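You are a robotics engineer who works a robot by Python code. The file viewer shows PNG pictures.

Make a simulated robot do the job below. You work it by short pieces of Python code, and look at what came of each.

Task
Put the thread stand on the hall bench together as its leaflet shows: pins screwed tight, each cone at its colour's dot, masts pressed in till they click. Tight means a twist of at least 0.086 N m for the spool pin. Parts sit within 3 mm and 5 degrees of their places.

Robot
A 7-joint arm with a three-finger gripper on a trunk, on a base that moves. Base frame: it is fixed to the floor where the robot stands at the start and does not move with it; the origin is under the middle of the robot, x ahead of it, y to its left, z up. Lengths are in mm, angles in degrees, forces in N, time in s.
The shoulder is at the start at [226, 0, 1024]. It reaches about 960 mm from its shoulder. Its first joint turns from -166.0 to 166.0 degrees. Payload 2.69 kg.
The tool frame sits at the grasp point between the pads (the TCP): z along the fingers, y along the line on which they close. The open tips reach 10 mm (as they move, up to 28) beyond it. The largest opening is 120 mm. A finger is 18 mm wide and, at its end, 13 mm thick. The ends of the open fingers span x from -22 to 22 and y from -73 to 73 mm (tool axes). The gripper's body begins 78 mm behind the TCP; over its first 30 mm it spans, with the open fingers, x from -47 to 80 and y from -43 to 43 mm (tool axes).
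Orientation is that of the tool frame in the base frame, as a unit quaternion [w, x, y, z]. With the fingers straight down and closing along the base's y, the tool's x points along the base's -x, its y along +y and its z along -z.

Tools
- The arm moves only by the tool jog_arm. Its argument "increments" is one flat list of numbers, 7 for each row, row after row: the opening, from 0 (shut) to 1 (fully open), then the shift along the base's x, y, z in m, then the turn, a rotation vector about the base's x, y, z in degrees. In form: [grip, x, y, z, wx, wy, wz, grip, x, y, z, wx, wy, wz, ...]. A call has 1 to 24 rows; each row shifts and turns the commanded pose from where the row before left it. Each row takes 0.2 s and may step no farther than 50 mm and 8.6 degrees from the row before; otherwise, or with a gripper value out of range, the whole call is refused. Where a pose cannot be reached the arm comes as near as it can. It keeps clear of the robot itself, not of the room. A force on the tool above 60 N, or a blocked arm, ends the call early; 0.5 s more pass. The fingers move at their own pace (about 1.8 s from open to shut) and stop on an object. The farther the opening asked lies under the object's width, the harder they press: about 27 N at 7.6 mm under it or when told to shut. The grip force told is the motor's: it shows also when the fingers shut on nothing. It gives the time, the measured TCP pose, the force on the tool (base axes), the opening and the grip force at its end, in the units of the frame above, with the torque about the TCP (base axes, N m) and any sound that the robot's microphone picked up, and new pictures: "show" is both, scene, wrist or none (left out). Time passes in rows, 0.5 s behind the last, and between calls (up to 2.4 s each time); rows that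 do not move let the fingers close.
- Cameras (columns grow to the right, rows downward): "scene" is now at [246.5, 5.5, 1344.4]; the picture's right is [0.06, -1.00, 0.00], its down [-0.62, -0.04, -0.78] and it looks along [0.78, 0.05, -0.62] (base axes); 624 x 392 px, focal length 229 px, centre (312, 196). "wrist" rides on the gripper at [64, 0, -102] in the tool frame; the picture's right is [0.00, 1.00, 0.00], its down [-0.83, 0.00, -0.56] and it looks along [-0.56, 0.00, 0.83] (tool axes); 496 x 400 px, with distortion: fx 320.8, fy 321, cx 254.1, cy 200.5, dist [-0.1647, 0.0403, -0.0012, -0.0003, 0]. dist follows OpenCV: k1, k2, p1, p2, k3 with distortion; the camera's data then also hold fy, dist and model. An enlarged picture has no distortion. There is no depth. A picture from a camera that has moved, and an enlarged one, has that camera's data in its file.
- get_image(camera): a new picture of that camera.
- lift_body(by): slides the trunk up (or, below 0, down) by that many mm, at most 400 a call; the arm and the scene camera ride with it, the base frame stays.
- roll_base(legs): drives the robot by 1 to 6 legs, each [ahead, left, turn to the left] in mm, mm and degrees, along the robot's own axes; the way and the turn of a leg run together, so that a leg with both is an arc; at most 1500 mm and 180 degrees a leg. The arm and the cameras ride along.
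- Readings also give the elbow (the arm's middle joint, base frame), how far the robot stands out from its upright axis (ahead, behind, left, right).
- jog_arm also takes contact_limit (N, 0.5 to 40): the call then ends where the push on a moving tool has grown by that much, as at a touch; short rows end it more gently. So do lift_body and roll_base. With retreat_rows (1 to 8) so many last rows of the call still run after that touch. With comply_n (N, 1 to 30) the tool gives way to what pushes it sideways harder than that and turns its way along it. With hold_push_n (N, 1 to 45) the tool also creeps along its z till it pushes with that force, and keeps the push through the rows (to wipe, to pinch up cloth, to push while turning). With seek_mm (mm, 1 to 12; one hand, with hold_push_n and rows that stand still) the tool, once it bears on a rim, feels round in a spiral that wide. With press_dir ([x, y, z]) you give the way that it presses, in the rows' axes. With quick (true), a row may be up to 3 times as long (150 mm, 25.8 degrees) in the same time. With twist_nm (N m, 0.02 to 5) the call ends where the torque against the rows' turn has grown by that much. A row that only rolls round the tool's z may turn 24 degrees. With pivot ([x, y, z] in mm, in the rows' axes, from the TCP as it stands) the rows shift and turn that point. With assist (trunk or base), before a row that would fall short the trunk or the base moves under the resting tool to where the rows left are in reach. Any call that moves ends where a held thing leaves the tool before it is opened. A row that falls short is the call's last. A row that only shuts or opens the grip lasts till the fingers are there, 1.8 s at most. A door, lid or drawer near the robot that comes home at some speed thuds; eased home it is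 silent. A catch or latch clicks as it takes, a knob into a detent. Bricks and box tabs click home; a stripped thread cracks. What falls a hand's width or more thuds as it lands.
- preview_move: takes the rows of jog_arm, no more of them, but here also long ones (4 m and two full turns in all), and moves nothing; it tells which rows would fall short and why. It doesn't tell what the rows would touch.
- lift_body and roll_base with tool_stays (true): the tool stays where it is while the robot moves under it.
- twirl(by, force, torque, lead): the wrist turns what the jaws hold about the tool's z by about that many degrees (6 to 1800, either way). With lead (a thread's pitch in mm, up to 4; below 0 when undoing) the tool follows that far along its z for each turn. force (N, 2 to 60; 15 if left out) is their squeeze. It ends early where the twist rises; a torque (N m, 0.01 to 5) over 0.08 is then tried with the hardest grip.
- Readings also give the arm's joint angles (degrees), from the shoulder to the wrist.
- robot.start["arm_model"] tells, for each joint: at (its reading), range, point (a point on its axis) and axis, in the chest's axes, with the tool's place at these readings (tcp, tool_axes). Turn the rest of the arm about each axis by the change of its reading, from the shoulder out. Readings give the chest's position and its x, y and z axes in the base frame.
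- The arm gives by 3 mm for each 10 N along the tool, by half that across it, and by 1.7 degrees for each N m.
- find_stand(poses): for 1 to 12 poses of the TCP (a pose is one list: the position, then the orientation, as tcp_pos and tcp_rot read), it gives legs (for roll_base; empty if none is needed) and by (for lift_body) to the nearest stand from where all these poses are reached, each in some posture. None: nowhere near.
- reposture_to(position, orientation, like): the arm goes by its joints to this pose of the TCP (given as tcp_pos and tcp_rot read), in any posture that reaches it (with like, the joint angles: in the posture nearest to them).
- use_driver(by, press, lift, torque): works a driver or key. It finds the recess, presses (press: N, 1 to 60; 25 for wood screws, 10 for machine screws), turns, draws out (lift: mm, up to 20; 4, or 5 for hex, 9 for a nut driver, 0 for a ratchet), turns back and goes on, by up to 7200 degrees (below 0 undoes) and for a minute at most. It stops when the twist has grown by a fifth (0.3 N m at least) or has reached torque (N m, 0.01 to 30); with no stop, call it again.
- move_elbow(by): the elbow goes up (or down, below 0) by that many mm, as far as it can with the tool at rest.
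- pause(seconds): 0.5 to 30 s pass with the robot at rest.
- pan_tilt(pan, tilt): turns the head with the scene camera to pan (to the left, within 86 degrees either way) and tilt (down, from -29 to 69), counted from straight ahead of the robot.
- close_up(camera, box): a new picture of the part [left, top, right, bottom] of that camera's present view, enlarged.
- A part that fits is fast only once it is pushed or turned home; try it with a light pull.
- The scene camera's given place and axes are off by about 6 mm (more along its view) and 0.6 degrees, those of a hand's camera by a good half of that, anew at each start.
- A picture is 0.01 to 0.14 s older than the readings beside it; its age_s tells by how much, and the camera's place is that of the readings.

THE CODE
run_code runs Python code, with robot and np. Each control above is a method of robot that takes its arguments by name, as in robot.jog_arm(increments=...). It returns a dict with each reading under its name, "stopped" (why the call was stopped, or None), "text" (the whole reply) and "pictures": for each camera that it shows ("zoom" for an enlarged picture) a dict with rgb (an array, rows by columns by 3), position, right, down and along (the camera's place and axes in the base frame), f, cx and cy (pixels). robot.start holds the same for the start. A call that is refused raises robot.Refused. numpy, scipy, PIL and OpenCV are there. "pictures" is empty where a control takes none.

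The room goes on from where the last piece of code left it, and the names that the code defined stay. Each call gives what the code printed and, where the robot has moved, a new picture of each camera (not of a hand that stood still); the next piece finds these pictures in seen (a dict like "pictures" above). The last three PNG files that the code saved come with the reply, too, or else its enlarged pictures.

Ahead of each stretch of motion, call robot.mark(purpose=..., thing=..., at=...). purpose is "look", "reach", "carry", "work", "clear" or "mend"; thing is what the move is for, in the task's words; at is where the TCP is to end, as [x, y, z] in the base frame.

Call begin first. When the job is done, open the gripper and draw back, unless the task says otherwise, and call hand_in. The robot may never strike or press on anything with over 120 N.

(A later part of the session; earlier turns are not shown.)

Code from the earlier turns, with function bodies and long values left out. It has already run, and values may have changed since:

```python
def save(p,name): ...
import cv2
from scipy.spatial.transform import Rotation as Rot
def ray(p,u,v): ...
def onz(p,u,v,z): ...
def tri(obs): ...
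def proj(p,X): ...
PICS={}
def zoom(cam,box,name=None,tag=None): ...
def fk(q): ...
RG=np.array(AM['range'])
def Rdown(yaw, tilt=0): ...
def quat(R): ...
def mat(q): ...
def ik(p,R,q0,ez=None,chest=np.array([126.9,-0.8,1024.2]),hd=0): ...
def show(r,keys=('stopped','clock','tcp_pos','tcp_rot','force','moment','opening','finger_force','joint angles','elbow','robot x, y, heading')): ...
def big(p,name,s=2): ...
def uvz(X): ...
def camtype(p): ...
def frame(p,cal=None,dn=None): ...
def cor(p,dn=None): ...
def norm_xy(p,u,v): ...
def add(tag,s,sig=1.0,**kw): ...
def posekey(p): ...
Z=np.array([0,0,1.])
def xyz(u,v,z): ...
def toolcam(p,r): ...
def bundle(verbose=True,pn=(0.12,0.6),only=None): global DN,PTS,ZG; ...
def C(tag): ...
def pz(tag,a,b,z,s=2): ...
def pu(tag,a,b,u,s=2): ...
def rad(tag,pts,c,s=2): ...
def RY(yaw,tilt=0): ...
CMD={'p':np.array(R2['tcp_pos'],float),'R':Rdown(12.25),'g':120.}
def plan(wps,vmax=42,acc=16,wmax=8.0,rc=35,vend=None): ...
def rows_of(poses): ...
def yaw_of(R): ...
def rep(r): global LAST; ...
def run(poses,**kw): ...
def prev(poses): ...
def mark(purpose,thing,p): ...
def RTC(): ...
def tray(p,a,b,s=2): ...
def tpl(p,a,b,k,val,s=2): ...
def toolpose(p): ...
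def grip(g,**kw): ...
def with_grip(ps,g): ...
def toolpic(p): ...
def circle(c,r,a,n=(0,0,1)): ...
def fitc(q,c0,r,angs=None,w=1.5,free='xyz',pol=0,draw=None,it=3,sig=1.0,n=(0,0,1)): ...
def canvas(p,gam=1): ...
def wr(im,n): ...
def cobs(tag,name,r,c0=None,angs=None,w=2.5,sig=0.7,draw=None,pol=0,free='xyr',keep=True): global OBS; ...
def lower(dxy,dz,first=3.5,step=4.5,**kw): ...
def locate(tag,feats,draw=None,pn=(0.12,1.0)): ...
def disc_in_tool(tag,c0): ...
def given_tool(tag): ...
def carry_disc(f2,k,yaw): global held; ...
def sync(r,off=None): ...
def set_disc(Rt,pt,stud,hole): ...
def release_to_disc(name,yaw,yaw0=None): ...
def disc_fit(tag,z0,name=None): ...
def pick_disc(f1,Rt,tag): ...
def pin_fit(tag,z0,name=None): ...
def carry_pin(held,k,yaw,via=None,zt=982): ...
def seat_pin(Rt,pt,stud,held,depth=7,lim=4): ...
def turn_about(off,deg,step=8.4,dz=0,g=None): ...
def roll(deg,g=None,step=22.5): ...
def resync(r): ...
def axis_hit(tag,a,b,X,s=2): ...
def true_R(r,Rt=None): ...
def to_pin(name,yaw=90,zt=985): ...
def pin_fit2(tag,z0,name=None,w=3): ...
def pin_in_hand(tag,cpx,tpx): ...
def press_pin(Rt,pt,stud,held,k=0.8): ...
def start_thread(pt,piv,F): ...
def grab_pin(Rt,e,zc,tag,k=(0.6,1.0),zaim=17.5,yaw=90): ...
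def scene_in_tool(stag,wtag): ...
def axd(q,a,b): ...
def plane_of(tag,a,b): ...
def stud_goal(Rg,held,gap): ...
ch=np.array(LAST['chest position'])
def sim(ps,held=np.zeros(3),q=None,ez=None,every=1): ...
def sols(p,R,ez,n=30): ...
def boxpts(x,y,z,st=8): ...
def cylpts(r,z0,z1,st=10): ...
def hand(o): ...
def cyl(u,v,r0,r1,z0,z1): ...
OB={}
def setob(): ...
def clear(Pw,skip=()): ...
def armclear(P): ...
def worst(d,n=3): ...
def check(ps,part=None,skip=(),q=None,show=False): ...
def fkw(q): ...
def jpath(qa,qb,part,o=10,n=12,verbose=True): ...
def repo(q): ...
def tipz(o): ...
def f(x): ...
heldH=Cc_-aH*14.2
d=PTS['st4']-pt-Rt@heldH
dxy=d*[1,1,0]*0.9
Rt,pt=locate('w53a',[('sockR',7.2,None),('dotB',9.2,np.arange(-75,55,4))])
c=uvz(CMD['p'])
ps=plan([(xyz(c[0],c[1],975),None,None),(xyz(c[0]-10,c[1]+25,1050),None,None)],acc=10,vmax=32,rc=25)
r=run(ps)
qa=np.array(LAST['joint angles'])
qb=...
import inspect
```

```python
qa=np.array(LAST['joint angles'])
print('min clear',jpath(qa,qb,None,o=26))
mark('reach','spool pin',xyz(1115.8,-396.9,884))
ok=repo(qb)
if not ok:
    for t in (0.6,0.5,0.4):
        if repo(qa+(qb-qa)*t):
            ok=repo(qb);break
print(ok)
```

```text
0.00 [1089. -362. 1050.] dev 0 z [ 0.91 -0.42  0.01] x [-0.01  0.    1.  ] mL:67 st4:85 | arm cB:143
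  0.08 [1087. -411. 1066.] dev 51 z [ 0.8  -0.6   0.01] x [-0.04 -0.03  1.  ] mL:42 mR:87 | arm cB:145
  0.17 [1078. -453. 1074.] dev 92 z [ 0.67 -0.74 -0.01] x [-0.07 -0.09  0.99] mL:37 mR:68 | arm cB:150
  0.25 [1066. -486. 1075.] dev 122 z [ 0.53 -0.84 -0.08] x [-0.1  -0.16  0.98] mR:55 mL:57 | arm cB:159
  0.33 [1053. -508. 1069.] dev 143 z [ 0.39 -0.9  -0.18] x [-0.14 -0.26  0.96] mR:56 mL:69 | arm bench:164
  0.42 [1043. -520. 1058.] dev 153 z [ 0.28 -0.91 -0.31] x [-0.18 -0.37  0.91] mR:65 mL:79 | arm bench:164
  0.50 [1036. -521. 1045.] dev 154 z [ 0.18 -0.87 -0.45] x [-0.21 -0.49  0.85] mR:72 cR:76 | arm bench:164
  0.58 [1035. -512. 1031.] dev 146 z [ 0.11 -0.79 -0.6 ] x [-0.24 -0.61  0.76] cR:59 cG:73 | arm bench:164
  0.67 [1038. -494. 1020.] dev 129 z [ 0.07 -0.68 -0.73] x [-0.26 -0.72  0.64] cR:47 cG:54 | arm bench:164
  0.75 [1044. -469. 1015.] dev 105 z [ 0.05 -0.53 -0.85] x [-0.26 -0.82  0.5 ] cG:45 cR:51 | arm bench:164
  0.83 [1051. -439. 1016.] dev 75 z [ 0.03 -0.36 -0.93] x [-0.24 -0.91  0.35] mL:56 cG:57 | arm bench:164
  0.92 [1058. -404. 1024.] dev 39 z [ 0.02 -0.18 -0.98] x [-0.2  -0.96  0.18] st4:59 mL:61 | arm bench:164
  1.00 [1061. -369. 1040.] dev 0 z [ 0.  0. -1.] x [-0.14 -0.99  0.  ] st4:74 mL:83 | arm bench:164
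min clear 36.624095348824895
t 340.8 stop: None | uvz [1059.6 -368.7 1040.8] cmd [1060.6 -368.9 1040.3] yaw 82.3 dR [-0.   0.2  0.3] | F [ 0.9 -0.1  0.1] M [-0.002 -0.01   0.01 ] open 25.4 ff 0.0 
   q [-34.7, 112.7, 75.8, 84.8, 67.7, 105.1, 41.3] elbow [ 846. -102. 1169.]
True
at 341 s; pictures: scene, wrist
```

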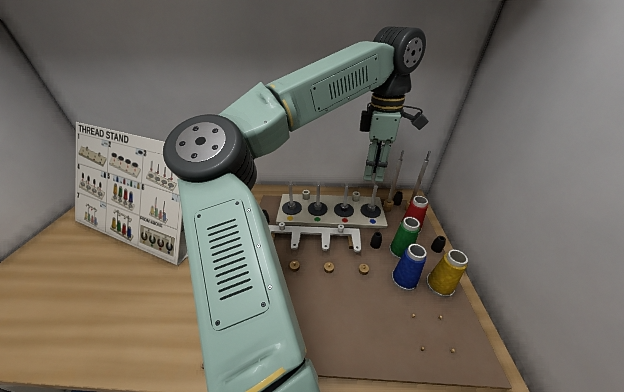

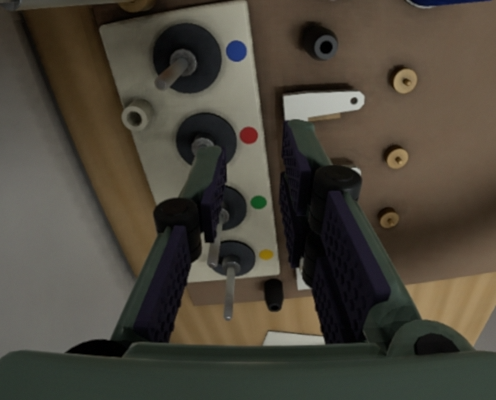

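```python
CMD['R']=RY(82)
p=zoom('wrist',[90,0,370,226],tag='t1')
Rt,pt=locate('t1',[('dotB',9.2,None),('dotR',9.2,None),('sockR',7.1,None),('eye4',2.8,None)])
im=canvas('t1',0.8);q=C('t1')
for z,r in((863.5+4,11),(943,4.8)):
    cv2.polylines(im,[(proj(q,circle(PTS['st4']*[1,1,0]+Z*z,r,np.arange(0,360,4.),(0,0,1)))*2).astype(np.int32)],True,(0,255,0),1)
wr(im,'a')
ps=plan([(xyz(1115.8,-396.9,990),RY(82),32),(xyz(1115.8,-396.9,884),None,32)],vmax=30)
check(ps,skip=('st4',))
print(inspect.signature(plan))
```

```text
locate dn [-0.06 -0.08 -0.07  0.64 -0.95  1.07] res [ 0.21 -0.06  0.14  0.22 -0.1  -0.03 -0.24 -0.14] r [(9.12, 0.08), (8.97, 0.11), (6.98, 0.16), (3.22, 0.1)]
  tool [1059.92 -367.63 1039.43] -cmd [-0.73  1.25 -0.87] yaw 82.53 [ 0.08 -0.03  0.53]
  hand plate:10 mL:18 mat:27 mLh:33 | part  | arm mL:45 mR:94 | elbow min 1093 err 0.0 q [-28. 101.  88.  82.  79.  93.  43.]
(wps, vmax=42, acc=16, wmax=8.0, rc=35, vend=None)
at 341 s; pictures: a.png
```

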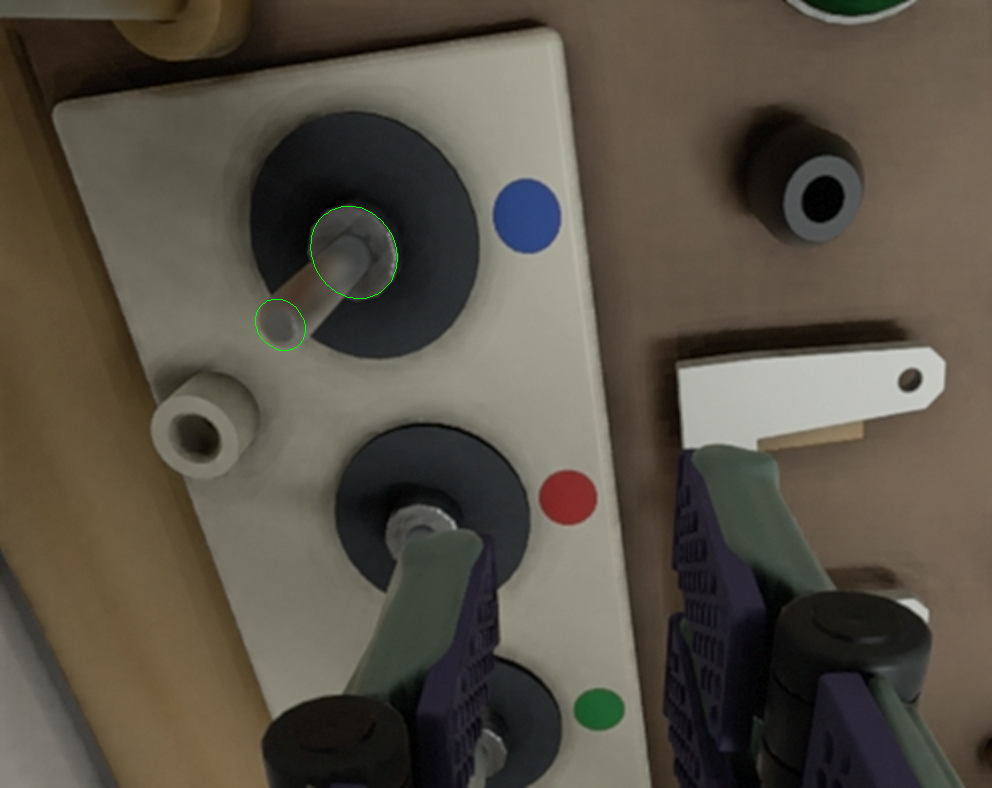

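```python
S4=PTS['st4'].copy()
off=np.array(pt-CMD['p'])*[1,1,0]
tgt=S4*[1,1,0]+Z*899-off*0.7
mark('reach','spool pin',S4*[1,1,0]+Z*884)
ps=plan([(tgt*[1,1,0]+Z*985,RY(82),32),(tgt,None,32)],vmax=30,rc=18)
for p_,R_,g_ in ps: print(uvz(p_).round(1))
check(ps)
r=run(ps)
p=zoom('wrist',[100,30,420,290],tag='t2');big(p,'a')
```

```text
[1065.8 -371.6 1035.2]
[1080.1 -379.  1021. ]
[1098.6 -388.6 1002.6]
[1113.7 -396.4  982.5]
[1116.3 -397.8  956. ]
[1116.3 -397.8  928.2]
[1116.3 -397.8  906.7]
[1116.3 -397.8  899. ]
  hand st4:10 mL:18 plate:25 mLh:34 | part  | arm mL:57 mR:102 | elbow min 1100 err 0.0 q [-28. 102.  87.  82.  78.  94.  43.]
t 342.8 stop: None | uvz [1116.6 -397.8  899.7] cmd [1116.3 -397.8  899. ] yaw 82.1 dR [0.1 0.2 0.1] | F [0.1 0.6 0.1] M [0.014 0.017 0.   ] open 31.5 ff 0.0 
   q [-27.7, 102.2, 87.5, 81.0, 78.2, 94.6, 43.2] elbow [ 883. -125. 1097.]
   >> joints allow a turn about the tool's z of: [130.0, -220.0]
at 343 s; pictures: scene, wrist, a.png
```

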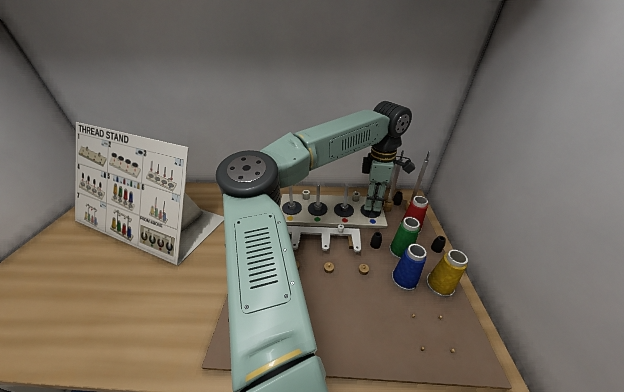

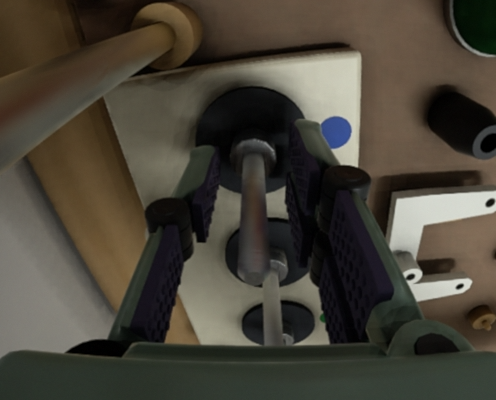

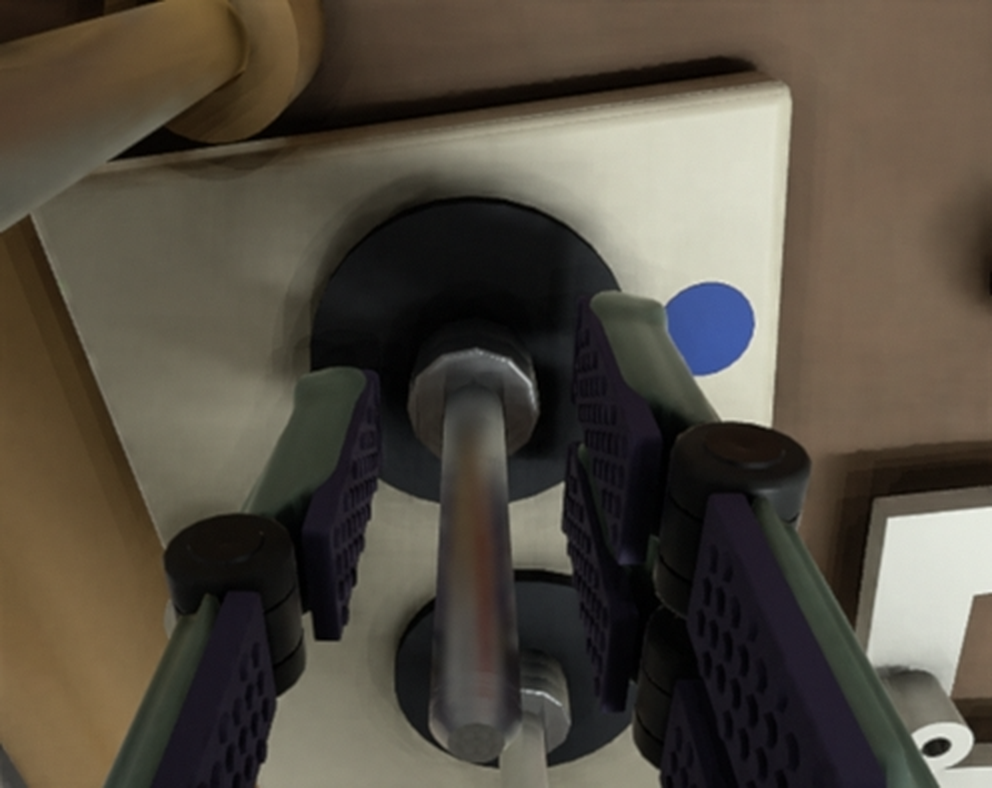

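```python
p=zoom('wrist',[196,70,496,312],tag='t3')
Rt,pt=locate('t3',[('dotB',9.2,np.r_[-160:-20:4,20:60:4]),('bossR',2.8,None),('eye4',2.8,None),('eye3',2.8,None)])
print('stud in tool',Rt.T@(S4*[1,1,0]+Z*866.5-pt))
for z0 in (31.5,33):
    f=pin_fit2('t2',z0,'a')
q=toolpic('t2')
print('top',tpl('t2',474,741,2,pt[2]-942.8))
```

```text
locate dn [-0.    0.02 -0.07  0.74 -0.05  1.27] res [ 0.18  0.11 -0.26  0.1  -0.02 -0.25  0.1   0.04] r [(9.03, 0.06), (2.75, 0.13), (3.17, 0.1), (2.88, 0.15)]
  tool [1115.98 -396.81  899.02] -cmd [-0.28  0.98  0.02] yaw 82.48 [0.29 0.22 0.48]
stud in tool [ 0.306  0.104 32.521]
  collar (array([ 0.047, -0.225, 31.5  ]), 11.24, 0.12394289689663474, 73)
  collar (array([-0.696, -0.168, 33.   ]), 11.24, 0.17050258238209004, 71)
top [ -0.139  -0.123 -43.778]
at 343 s; pictures: a.png
```

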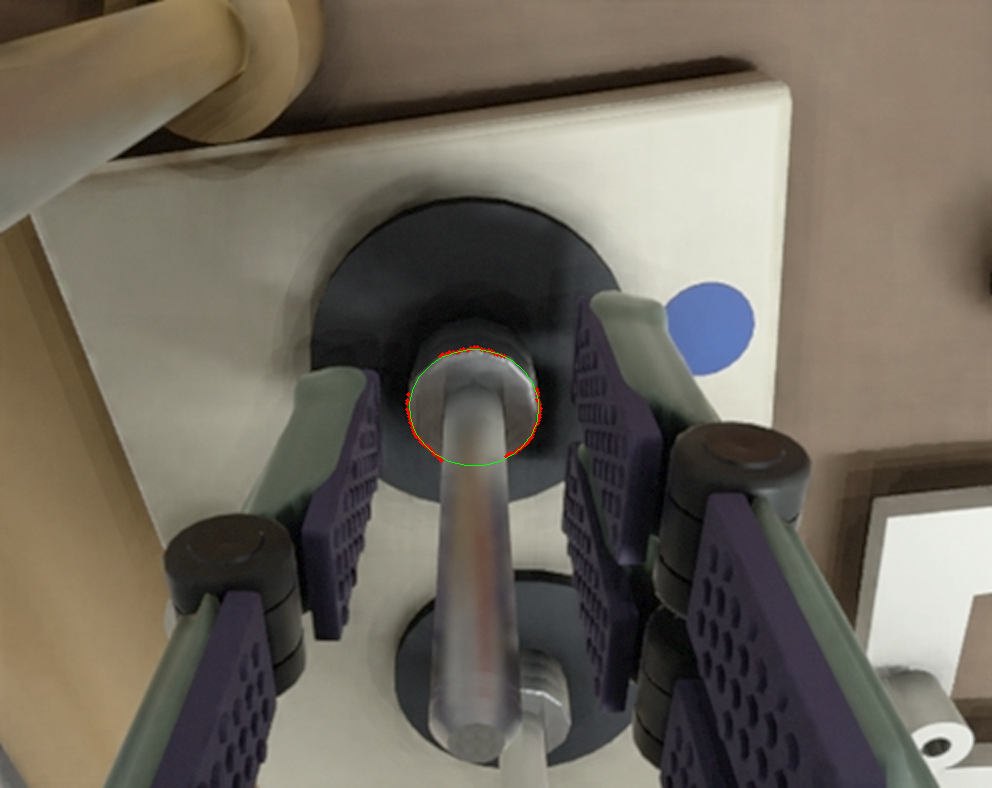

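```python
P4=CMD['p']*[1,1,0]+Z*884.3
mark('reach','spool pin',P4)
ps=plan([(P4,None,28)],vmax=12,acc=10)
ps=with_grip(ps,14)
r=run(ps)
mark('work','spool pin',P4-Z*3)
ps=[(P4-Z*1.2,CMD['R'],14)]
c0=dict(CMD);CMD['p']=P4-Z*1.2
ps+=turn_about([0,0],120,step=12,dz=0.3);CMD.update(c0)
check(ps,skip=('st4','plate'))
r=run(ps,twist_nm=0.15)
```

```text
t 344.7 stop: None | uvz [1117.1 -398.5  884.9] cmd [1116.3 -397.8  884.3] yaw 82.2 dR [-0.   0.2  0.2] | F [ 3.3 -0.8  0. ] M [ 0.036  0.023 -0.01 ] open 21.9 ff 26.7 
   q [-27.9, 101.2, 88.3, 81.8, 79.1, 93.4, 42.9] elbow [ 883. -126. 1096.]
   >> joints allow a turn about the tool's z of: [130.0, -220.0]
  hand mL:10 mat:26 sockR:28 mLh:30 | part  | arm mL:43 mR:93 | elbow min 1072 err 0.0 q [-28.  97.  84.  82.  84.  97. 162.]
t 347.3 stop: None | uvz [1115.4 -398.8  885.2] cmd [1116.3 -397.8  882.8] yaw -38.1 dR [-0.2 -0.2 -0.1] | F [-3.  -1.   4.4] M [-0.008  0.012  0.   ] open 21.9 ff 25.7 
   q [-28.0, 97.5, 84.1, 82.2, 83.3, 96.6, 162.5] elbow [ 885. -124. 1071.]
   >> joints allow a turn about the tool's z of: [10.0, -340.0]
at 347 s; pictures: scene, wrist
```

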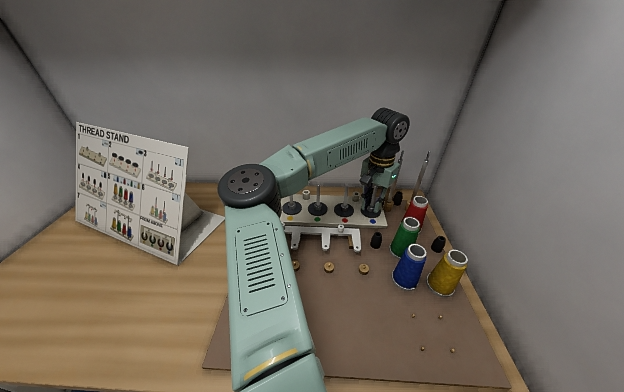

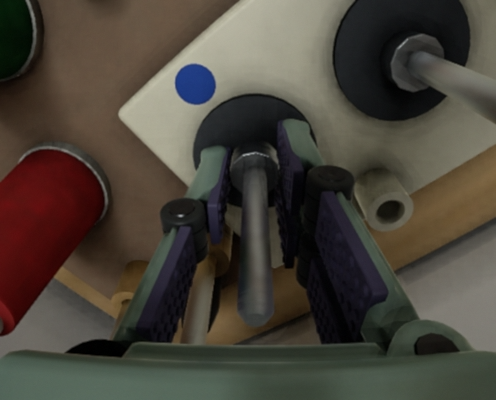

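```python
C4=P4.copy();turned=120
def pose4(yaw,z,g): 
    R=RY(yaw);return (C4*[1,1,0]+Z*z-R@np.array([0,0.5,0]),R,g)
def stroke4(y0,push=0.6):
    z=884.3-turned/360
    ps=[(CMD['p'].copy(),CMD['R'],30)]
    ps+=[pose4(y,z,30) for y in np.linspace(y0,82,6)[1:]]+[pose4(82,z,30),pose4(82,z,14)]
    ps+=[pose4(y,z-(push+0.33)*k/5,14) for k,y in enumerate(np.linspace(82,-37.5,6)) if k]
    return ps
def ptop(tag):
    p=zoom('wrist',[200,270,310,358],tag=tag);return p
ptop('pt0')
mark('work','spool pin',C4-Z*3)
y0=-38
for i in range(3):
    ps=stroke4(y0 if i else -37.9);r=run(ps,twist_nm=0.12);y0=-37.5
    if r['stopped']: break
    turned+=119.5
ptop('pt1');print(turned)
wr(np.hstack([canvas('pt0',0.7),canvas('pt1',0.7)]),'a')
```

```text
Traceback (most recent call last):
  File "code101", line 16, in <module>
    ps=stroke4(y0 if i else -37.9);r=run(ps,twist_nm=0.12);y0=-37.5
                                     ~~~^^^^^^^^^^^^^^^^^^
  File "code22", line 47, in run
    ch=poses[i:i+24];r=robot.jog_arm(increments=rows_of(ch),**kw)
                       ~~~~~~~~~~~~~^^^^^^^^^^^^^^^^^^^^^^^^^^^^^
Refused: row 2 steps farther than a row can; nothing moved
at 347 s; pictures: scene, wrist, 301_zoom.png
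```

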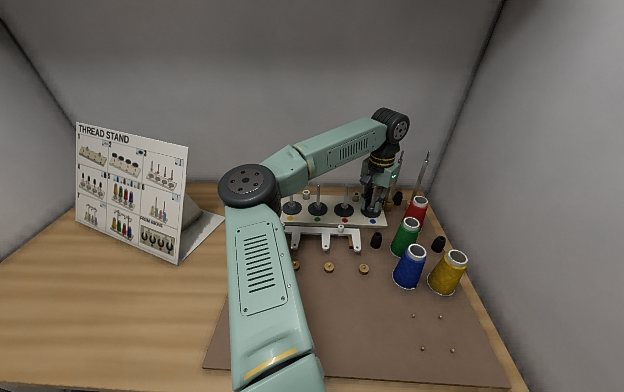

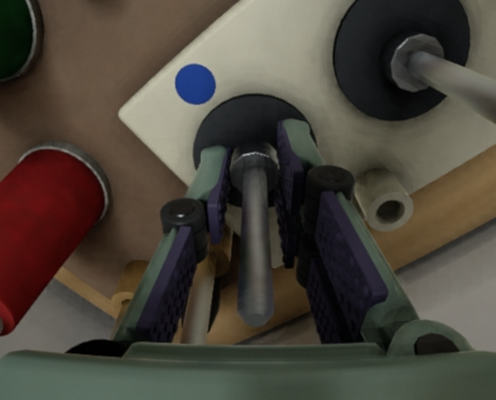

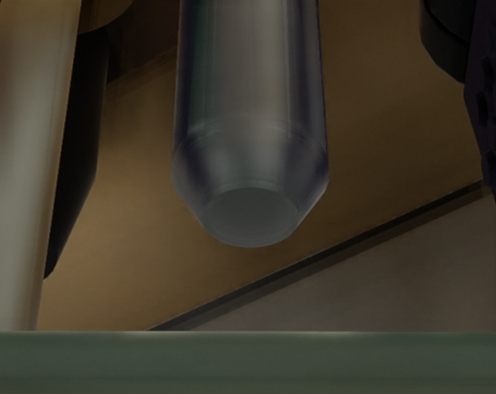

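```python
def stroke4(push=0.6,end=-37.5):
    z=884.3-turned/360;y0=yaw_of(CMD['R']);p0=CMD['p'].copy()
    ps=[(p0,CMD['R'],30)]
    ps+=[(p0,RY(y),30) for y in np.linspace(y0,81.9,6)[1:]]+[pose4(82,z,30),pose4(82,z,14)]
    ps+=[pose4(y,z-(push+0.33)*k/5,14) for k,y in enumerate(np.linspace(82,end,6)) if k]
    return ps
print(yaw_of(CMD['R']))
for i in range(3):
    ps=stroke4();r=run(ps,twist_nm=0.12)
    if r['stopped']: break
    turned+=119.5
ptop('pt1');print(turned)
wr(np.hstack([canvas('pt0',0.7),canvas('pt1',0.7)]),'a')
```

```text
-37.99999999999998
t 351.7 stop: None | uvz [1115.4 -399.3  882.5] cmd [1116.  -398.2  883. ] yaw -37.4 dR [-0.2  0.   0.1] | F [ 0.5 -2.7  0.4] M [ 0.042 -0.04   0.02 ] open 21.9 ff 26.3 
   q [-28.0, 97.7, 84.5, 82.1, 82.9, 96.3, 162.0] elbow [ 882. -122. 1072.]
   >> joints allow a turn about the tool's z of: [10.0, -340.0]
t 355.7 stop: None | uvz [1115.1 -399.2  882. ] cmd [1116.  -398.2  882.7] yaw -37.6 dR [ 0.1 -0.2 -0.1] | F [-0.5  0.  -0.5] M [0.043 0.011 0.   ] open 21.9 ff 26.0 
   q [-28.0, 97.6, 84.4, 82.4, 83.3, 96.4, 161.9] elbow [ 885. -123. 1073.]
   >> joints allow a turn about the tool's z of: [10.0, -340.0]
t 359.7 stop: None | uvz [1115.1 -399.1  882.6] cmd [1116.  -398.2  882.4] yaw -37.7 dR [ 0.   0.  -0.2] | F [0.8 0.3 3.1] M [ 0.01  -0.002  0.01 ] open 21.9 ff 26.3 
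   q [-27.9, 97.8, 84.6, 82.1, 82.9, 96.4, 162.2] elbow [ 883. -125. 1075.]
   >> joints allow a turn about the tool's z of: [10.0, -340.0]
478.5
at 360 s; pictures: scene, wrist, a.png
```

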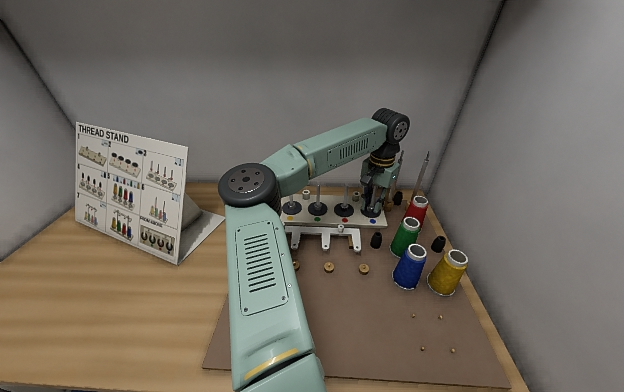

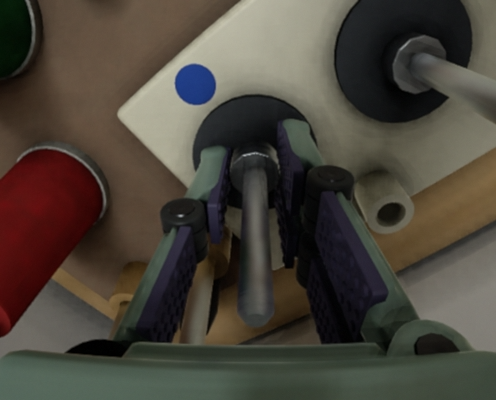

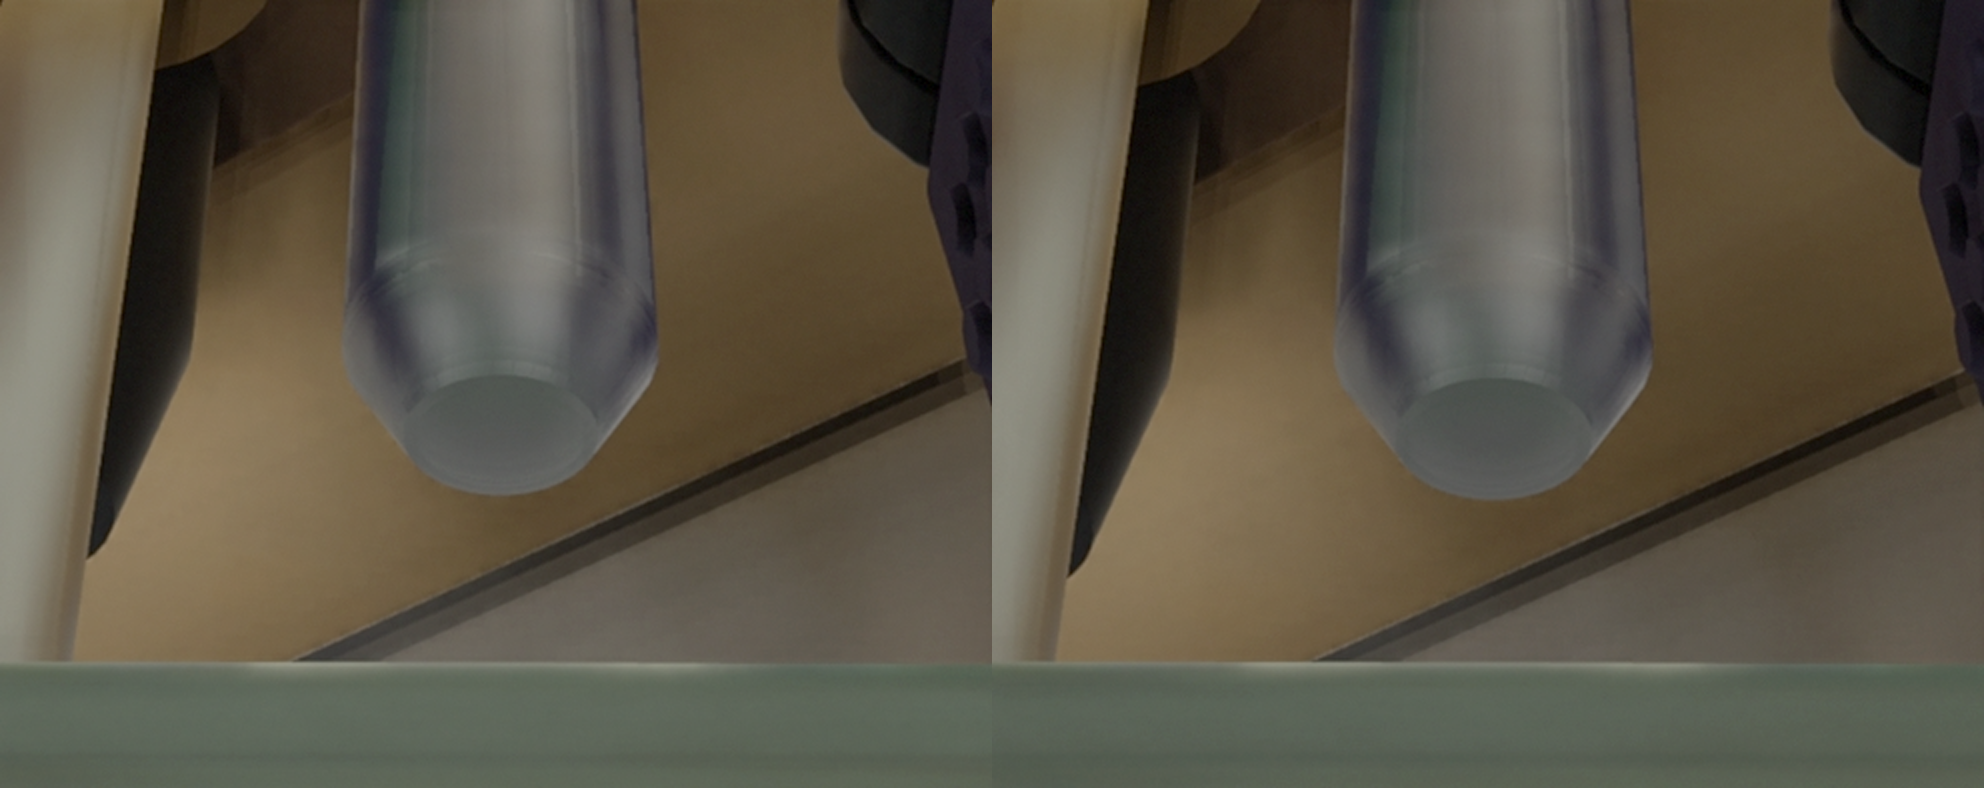

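```python
for i in range(4):
    ps=stroke4();r=run(ps,twist_nm=0.12)
    if r['stopped']: break
    turned+=119.5
print(turned)
p=zoom('wrist',[150,30,496,310],tag='t4');big(p,'a')
Rt,pt=locate('t4',[('dotB',9.2,None),('sockR',7.1,None)])
ptop('pt2');f=fitc(toolpic('pt2'),[0,0.5,-58.5],2.4,w=1.2,free='xyr');print(f)
for t in('pt0','pt1'): print(fitc(toolpic(t),[0,0.5,-58.5],2.4,w=1.2,free='xyr'))
```

```text
t 363.6 stop: None | uvz [1116.7 -398.2  881.9] cmd [1116.  -398.2  882. ] yaw -37.5 dR [ 0.1 -0.   0. ] | F [-1.5 -1.1 -0.7] M [-0.03   0.048  0.   ] open 21.9 ff 26.4 
   q [-27.9, 97.4, 84.4, 82.3, 83.4, 96.5, 161.7] elbow [ 883. -125. 1072.]
   >> joints allow a turn about the tool's z of: [10.0, -340.0]
t 367.6 stop: None | uvz [1116.4 -397.9  882.3] cmd [1116.  -398.2  881.7] yaw -37.5 dR [-0.  -0.2  0. ] | F [-3.2 -0.2  1.3] M [ 0.004  0.02  -0.01 ] open 21.9 ff 26.5 
   q [-28.1, 97.7, 84.7, 82.4, 83.0, 96.1, 161.9] elbow [ 887. -122. 1074.]
   >> joints allow a turn about the tool's z of: [10.0, -340.0]
t 371.6 stop: None | uvz [1116.5 -397.9  882.1] cmd [1116.  -398.2  881.4] yaw -37.8 dR [-0.2  0.  -0.3] | F [ 0.7 -0.4  2.3] M [ 0.041  0.001 -0.02 ] open 21.9 ff 26.5 
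   q [-28.0, 97.5, 84.4, 82.2, 83.2, 96.4, 162.3] elbow [ 885. -122. 1073.]
   >> joints allow a turn about the tool's z of: [10.0, -340.0]
t 375.8 stop: None | uvz [1116.8 -398.1  881.6] cmd [1116.  -398.2  881. ] yaw -37.5 dR [-0.  -0.1  0. ] | F [ 0.3 -0.1  3. ] M [-0.005  0.022  0.01 ] open 21.9 ff 25.2 
   q [-27.9, 97.2, 84.3, 82.3, 83.6, 96.5, 161.8] elbow [ 886. -123. 1073.]
   >> joints allow a turn about the tool's z of: [10.0, -340.0]
956.5
  locate dn [ 0.04  0.06  0.08  1.66 -0.99 -1.21] res [ 0.02 -0.05  0.    0.03] r [(9.26, 0.03), (7.28, 0.08)]
  tool [1115.6  -397.06  882.21] -cmd [-0.36  1.12  1.17] yaw -37.22 [-0.06 -0.08  0.28]
(array([ -0.49 ,   0.492, -58.5  ]), np.float64(2.9999852232496056), 0.019443622612640432, 68)
(array([ -0.074,   0.457, -58.5  ]), np.float64(2.947005804836734), 0.015045441724457875, 68)
(array([ -0.256,   0.477, -58.5  ]), np.float64(2.992207210189106), 0.018878064793666827, 69)
at 376 s; pictures: scene, wrist, a.png
```

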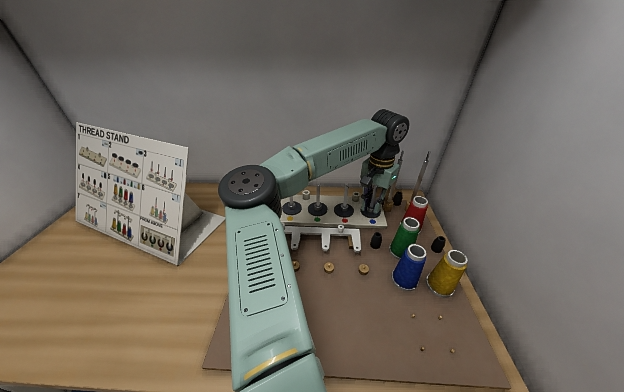

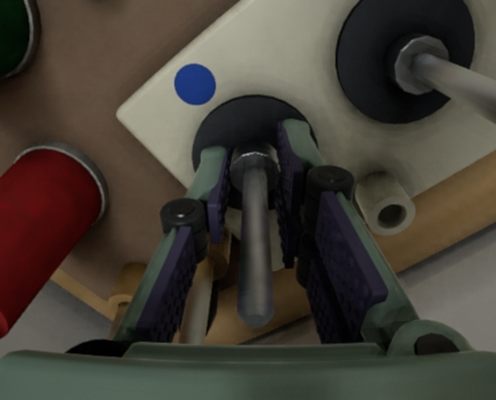

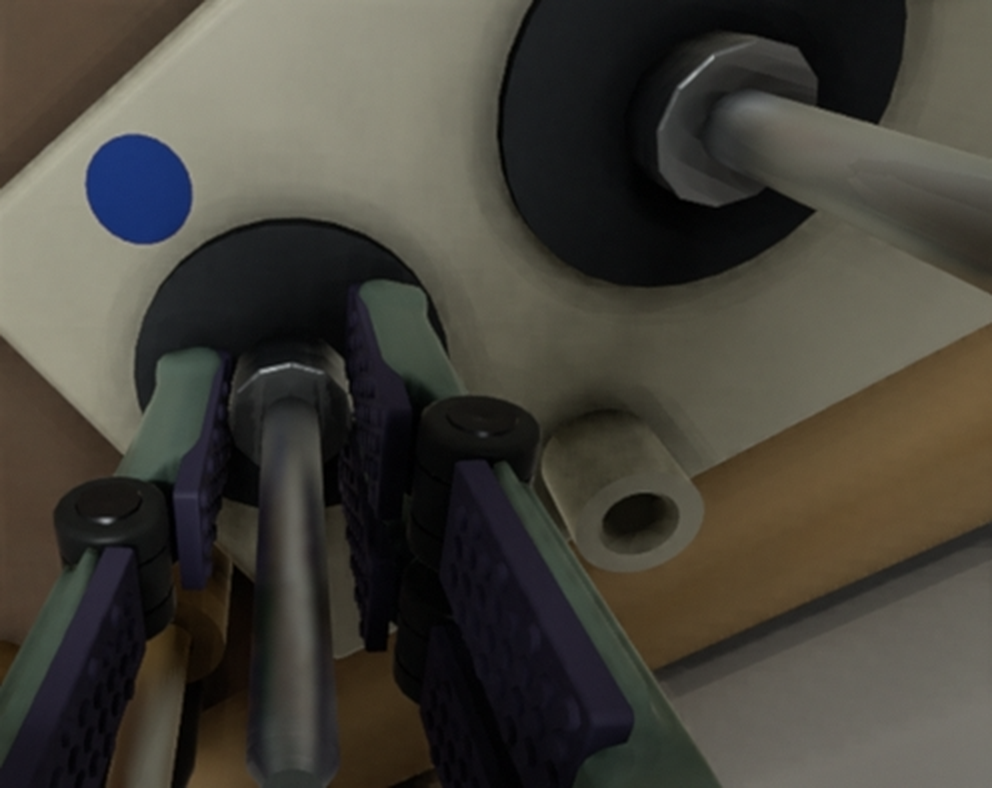

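```python
def regrip4():
    z=884.3-turned/360;y0=yaw_of(CMD['R']);p0=CMD['p'].copy()
    n=int(np.ceil((81.9-y0)/24))
    return [(p0,CMD['R'],30)]+[(p0,RY(y),30) for y in np.linspace(y0,81.9,n+1)[1:]]+[pose4(82,z,30),pose4(82,z,14)]
z=884.3-turned/360
ys=82-np.cumsum(np.linspace(11,4,16));ys=82+(ys-82)*119.5/(82-ys[-1])
ps=regrip4()+[pose4(y,z-0.7*(82-y)/120,14) for y in ys]
r=run(ps,twist_nm=0.08)
turned+=82-yaw_of(CMD['R']);print(turned)
```

```text
t 382.0 stop: None | uvz [1117. -398.  882.] cmd [1116.  -398.2  880.9] yaw -37.2 dR [-0.1  0.   0.3] | F [2.6 0.6 0.2] M [-0.034 -0.013  0.05 ] open 21.9 ff 26.0 
   q [-27.9, 97.4, 84.2, 82.2, 83.3, 96.5, 161.8] elbow [ 886. -124. 1072.]
   >> joints allow a turn about the tool's z of: [10.0, -340.0]
1076.0
at 382 s; pictures: scene, wrist
```

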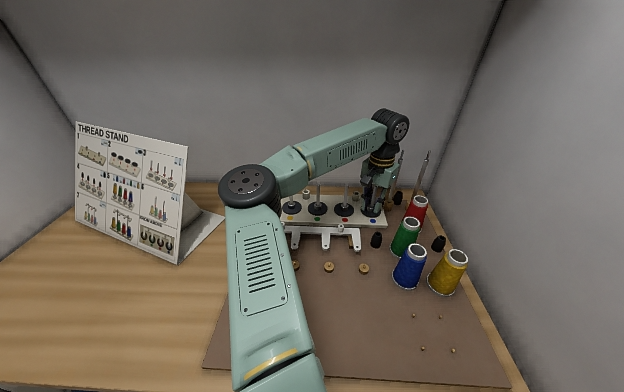

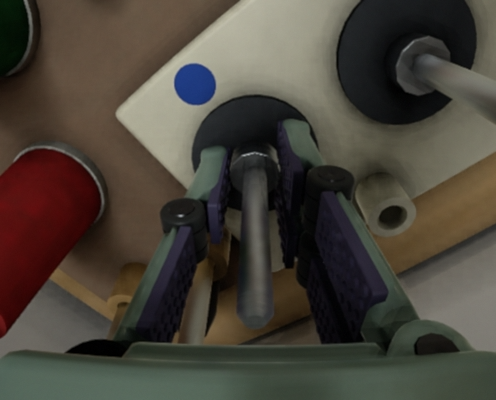

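```python
z=884.3-turned/360;p0=CMD['p'].copy()
ps=[(p0,CMD['R'],30)]+[(p0,RY(y),30) for y in np.linspace(-37.5,22.5,4)[1:]]+[pose4(22.5,z,30),pose4(22.5,z,14)]
r=run(ps)
r=run([pose4(22.5-1.5*k,z-0.01*k,14) for k in range(1,25)],twist_nm=0.12)
print(r['text'])
turned+=22.5-yaw_of(CMD['R']);print(turned)
```

```text
t 384.6 stop: None | uvz [1116.7 -398.3  881.7] cmd [1116.5 -398.2  881.3] yaw 22.8 dR [0.  0.  0.3] | F [-0.4 -0.1  0.1] M [0.004 0.02  0.   ] open 21.9 ff 26.6 
   q [-28.1, 99.3, 86.5, 82.4, 81.3, 94.6, 101.8] elbow [ 885. -124. 1082.]
   >> joints allow a turn about the tool's z of: [70.0, -280.0]
t 388.3 stop: stopped in row 9: the torque grew by the amount asked; the commanded pose is now the measured one | uvz [1116.6 -398.2  881.7] cmd [1116.1 -398.3  881.1] yaw 11.4 dR [-0.  -0.1 24.9] | F [ 0.5 -0.  -0.3] M [-0.003  0.031 -0.1  ] open 21.9 ff 26.6 
   q [-28.0, 99.0, 86.1, 82.3, 81.7, 95.0, 113.3] elbow [ 885. -121. 1080.]
   >> joints allow a turn about the tool's z of: [60.0, -290.0] | stopped in row 9: the torque grew by the amount asked; the commanded pose is now the measured one
clock: 388.3
tcp_pos: [1177.0, -141.7, 881.7]
tcp_rot: [0.001, -0.209, 0.978, 0.0]
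force: [0.5, 0.1, -0.3]
moment: [-0.01, 0.03, -0.1]
opening: 21.9
finger_force: 26.6
joint angles: [-28.0, 99.0, 86.1, 82.3, 81.7, 95.0, 113.3]
elbow: [889.6, 77.5, 1079.7]
joints allow a turn about the tool's z of: [60.0, -290.0]
trunk travel left (down, up): [-598.0, 15.0]
robot x, y, heading: [377.0, -175.0, 12.3]
stands out: [841.0, 306.0, 306.0, 306.0]
chest position: [498.0, -149.5, 1019.9]
chest axes: [[0.9773, 0.2118, 0.0], [-0.2118, 0.9773, 0.0], [0.0, 0.0, 1.0]]
head pan, tilt: [3.5, 38.4]
stopped in row 9: the torque grew by the amount asked; the commanded pose is now the measured one
1112.0
at 388 s; pictures: scene, wrist
```

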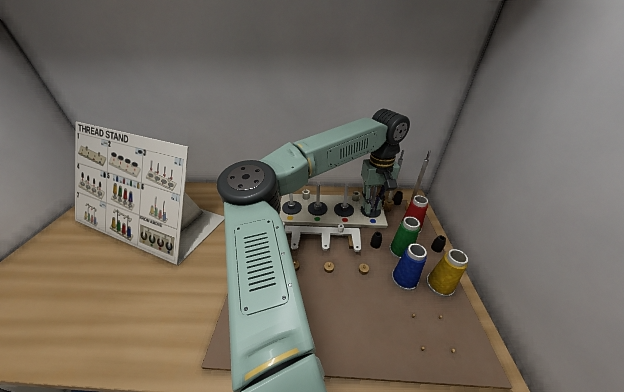

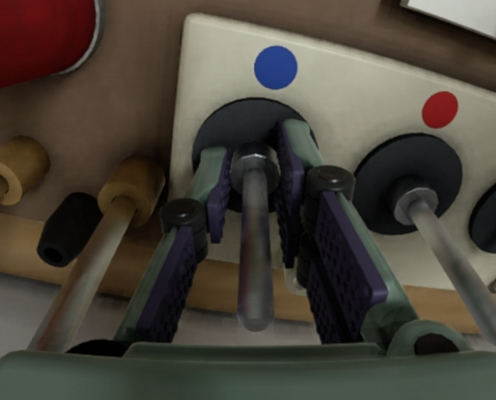

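```python
print(yaw_of(CMD['R']),uvz(CMD['p']),CMD['g'])
ps=[(CMD['p'].copy(),Rot.from_euler('z',-0.85*k,degrees=True).as_matrix()@CMD['R'],14) for k in (1,2,3,3,3)]
r=run(ps);print(r['text'])
```

```text
-13.5 [1117.636 -397.862  882.5  ] 14
t 389.8 stop: None | uvz [1116.7 -398.2  881.7] cmd [1117.6 -397.9  882.5] yaw 9.3 dR [ 0.   0.  25.3] | F [-1.5  0.9 -1.9] M [-0.007 -0.029  0.14 ] open 21.9 ff 26.3 
   q [-28.0, 98.9, 86.0, 82.3, 81.7, 95.1, 115.3] elbow [ 882. -123. 1080.]
   >> mean force: [-0.76, -0.08, 0.17] | joints allow a turn about the tool's z of: [50.0, -290.0]
clock: 389.8
tcp_pos: [1177.1, -141.7, 881.7]
tcp_rot: [0.0, -0.191, 0.982, 0.0]
force: [-1.7, 0.5, -1.9]
mean force: [-0.76, -0.08, 0.17]
moment: [0.0, -0.03, 0.14]
opening: 21.9
finger_force: 26.3
joint angles: [-28.0, 98.9, 86.0, 82.3, 81.7, 95.1, 115.3]
elbow: [887.7, 74.5, 1080.3]
joints allow a turn about the tool's z of: [50.0, -290.0]
trunk travel left (down, up): [-598.0, 15.0]
robot x, y, heading: [377.0, -175.0, 12.3]
stands out: [841.0, 306.0, 306.0, 306.0]
chest position: [498.2, -149.5, 1019.8]
chest axes: [[0.9773, 0.2118, -0.0003], [-0.2118, 0.9773, 0.0001], [0.0003, 0.0, 1.0]]
head pan, tilt: [3.5, 38.4]
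at 390 s; pictures: scene, wrist
```

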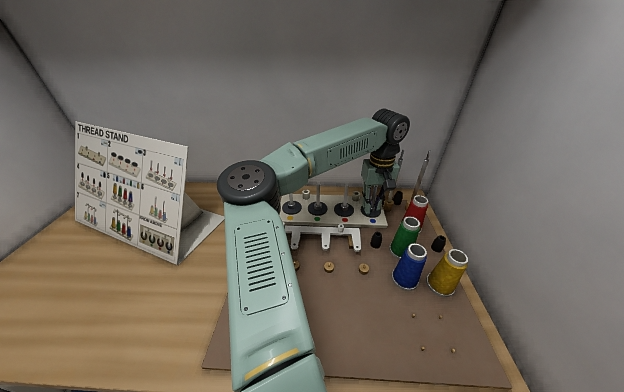

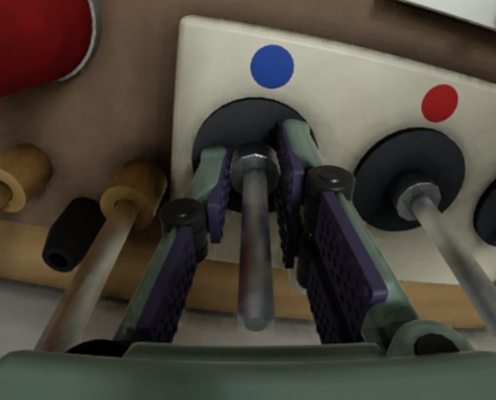

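```python
CMD['R']=RY(9.0);CMD['p']=xyz(1116.4,-398.25,881.3)
OB['st4']=cyl(1115.8,-396.9,5,5,844,940)
p=zoom('wrist',[150,20,496,300],tag='t5')
Rt,pt=locate('t5',[('dotB',9.2,None),('dotR',9.2,None)])
p=zoom('wrist',[0,125,190,278],tag='t6');wr(canvas('t6',0.5),'a')
p=zoom('scene',[330,130,490,300],tag='s6');wr(canvas('s6',0.7),'b')
print(list(PICS.keys()))
```

```text
locate dn [ 0.01 -0.01  0.04  0.26 -0.37 -0.06] res [ 0.01 -0.03 -0.01  0.02] r [(9.26, 0.03), (9.24, 0.04)]
  tool [1115.37 -397.41  880.96] -cmd [-1.03  0.84 -0.34] yaw 9.49 [ 0.04 -0.04  0.49]
['S0', 'W0', 's0a', 's0b', 's0c', 's0d', 'S1', 'W1', 'w1a', 's1a', 's1b', 'w1b', 'w1c', 's1c', 's1d', 'S2', 'W2', 's2a', 's2b', 's2c', 'w2a', 'w2b', 'w2c', 's2d', 'w2L', 'w2R', 'W3', 'w3a', 'S3', 's3a', 's3b', 'w3b', 'W4', 'w4a', 's4a', 'W5', 'w5a', 'w5b', 's5a', 'w6a', 's6a', 'w6b', 'w7a', 's7a', 'w8a', 'w9a', 's9a', 'w9b', 'w10a', 'w10b', 'w11a', 'w11b', 'w12a', 'w13a', 'w13b', 'w14a', 'w15a', 'w16a', 'w17a', 'w17b', 'w18a', 'w19a', 's19a', 'w20a', 'w20b', 'w21a', 'w21b', 's21a', 'w22a', 'w22b', 'w23a', 'w23b', 'w24a', 'w24b', 'w24c', 'w25a', 'w25b', 'w26a', 'w26b', 's26a', 'w27a', 's27a', 'w28a', 'w28b', 'w29a', 'w29b', 'w30a', 'w30b', 'w31a', 'w31b', 'w32a', 'w32b', 's32a', 'w33a', 'w34a', 'w34b', 'w35a', 'w35b', 'w36a', 'w37a', 'w37b', 's37a', 'w38a', 'w38b', 's38a', 'w38c', 'w39a', 'w40a', 'w40b', 'w41a', 'w41b', 's41a', 's42a', 'w42a', 's42b', 'w43a', 's43a', 'w44a', 's44a', 'w45a', 's45a', 'w46a', 's46a', 'w47a', 's47a', 'w48a', 'S48', 's48a', 'w50a', 'w50b', 'w51a', 's51a', 'w52a', 'w52b', 's52a', 'w53a', 'w53b', 's54a', 't1', 't2', 't3', 'pt0', 'pt1', 't4', 'pt2', 't5', 't6', 's6']
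at 390 s; pictures: a.png, b.png
```

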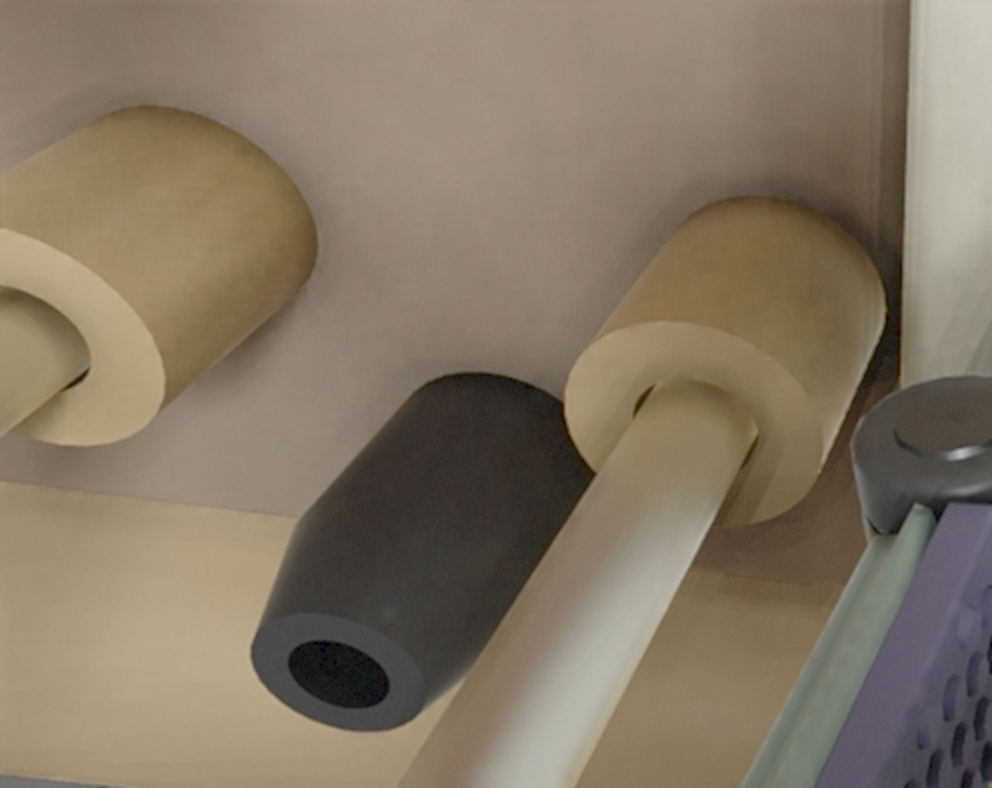

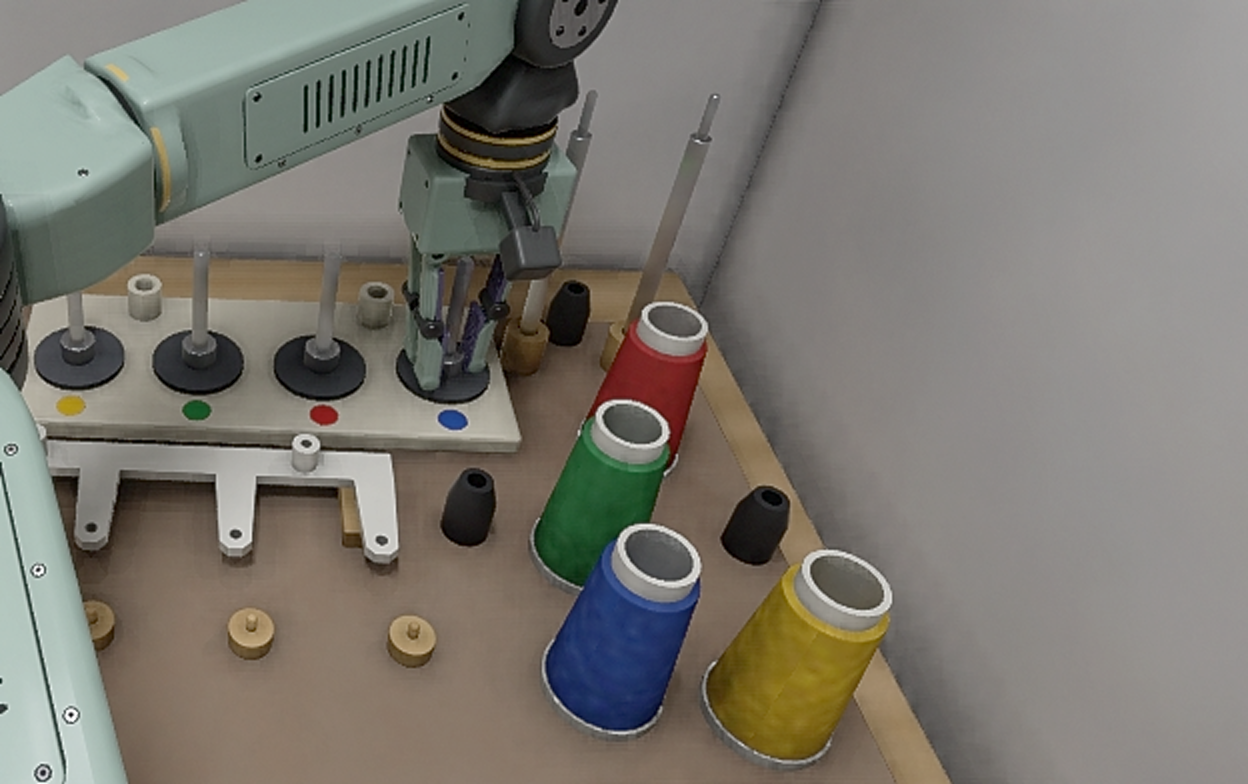

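```python
im=canvas('t6',0.5)
c=cobs('t6','hB',5.3,draw=im,keep=False)
c2=cobs('t6','hB',9.2,draw=im,keep=False)
for a,b in((412,394),(356,456),(300,520),(278,580),(257,636),(450,686),(490,640)): print((a,b),axis_hit('t6',a,b,c))
f=fitc(C('t6'),c*[1,1,0]+Z*828.8,13.5,np.arange(150,250,3.),w=2.5,free='r',draw=im);print(f)
f=fitc(C('t6'),c*[1,1,0]+Z*828.8,13.,np.arange(150,250,3.),w=2.5,free='z');print(f)
cobs('t6','mLh',13,angs=np.r_[60:330:4],draw=im,keep=False)
wr(im,'a')
print(RG)
```

```text
t6 hB [1180.39 -494.77  871.55] r 5.34 err 0.04 n 72
   t6 hB [1180.29 -494.71  871.55] r 9.35 err 0.05 n 65
(412, 394) (array([1171.934, -505.752,  829.53 ]), np.float64(13.860103259721404))
(356, 456) (array([1171.914, -505.773,  843.517]), np.float64(13.889012052178016))
(300, 520) (array([1171.995, -505.685,  856.141]), np.float64(13.769841810508243))
(278, 580) (array([1173.645, -503.831,  864.615]), np.float64(11.295865579134222))
(257, 636) (array([1175.009, -502.204,  872.08 ]), np.float64(9.177864146726751))
(450, 686) (array([1185.457, -485.566,  866.855]), np.float64(10.506696523620402))
(490, 640) (array([1185.851, -484.71 ,  858.512]), np.float64(11.447313861407345))
(array([1260.52 , -221.842,  828.8  ]), np.float64(13.051450503885118), 0.16255802000883524, 34)
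(array([1260.52 , -221.842,  828.832]), 13.0, 0.22423370022677247, 33)
   t6 mLh [1147.75 -457.26  859.97] r 13.97 err 0.06 n 64
[[-164.  164.]
 [ -66.  124.]
 [-147.  147.]
 [   2.  147.]
 [-164.  164.]
 [-115.  115.]
 [-172.  172.]]
at 390 s; pictures: a.png
```

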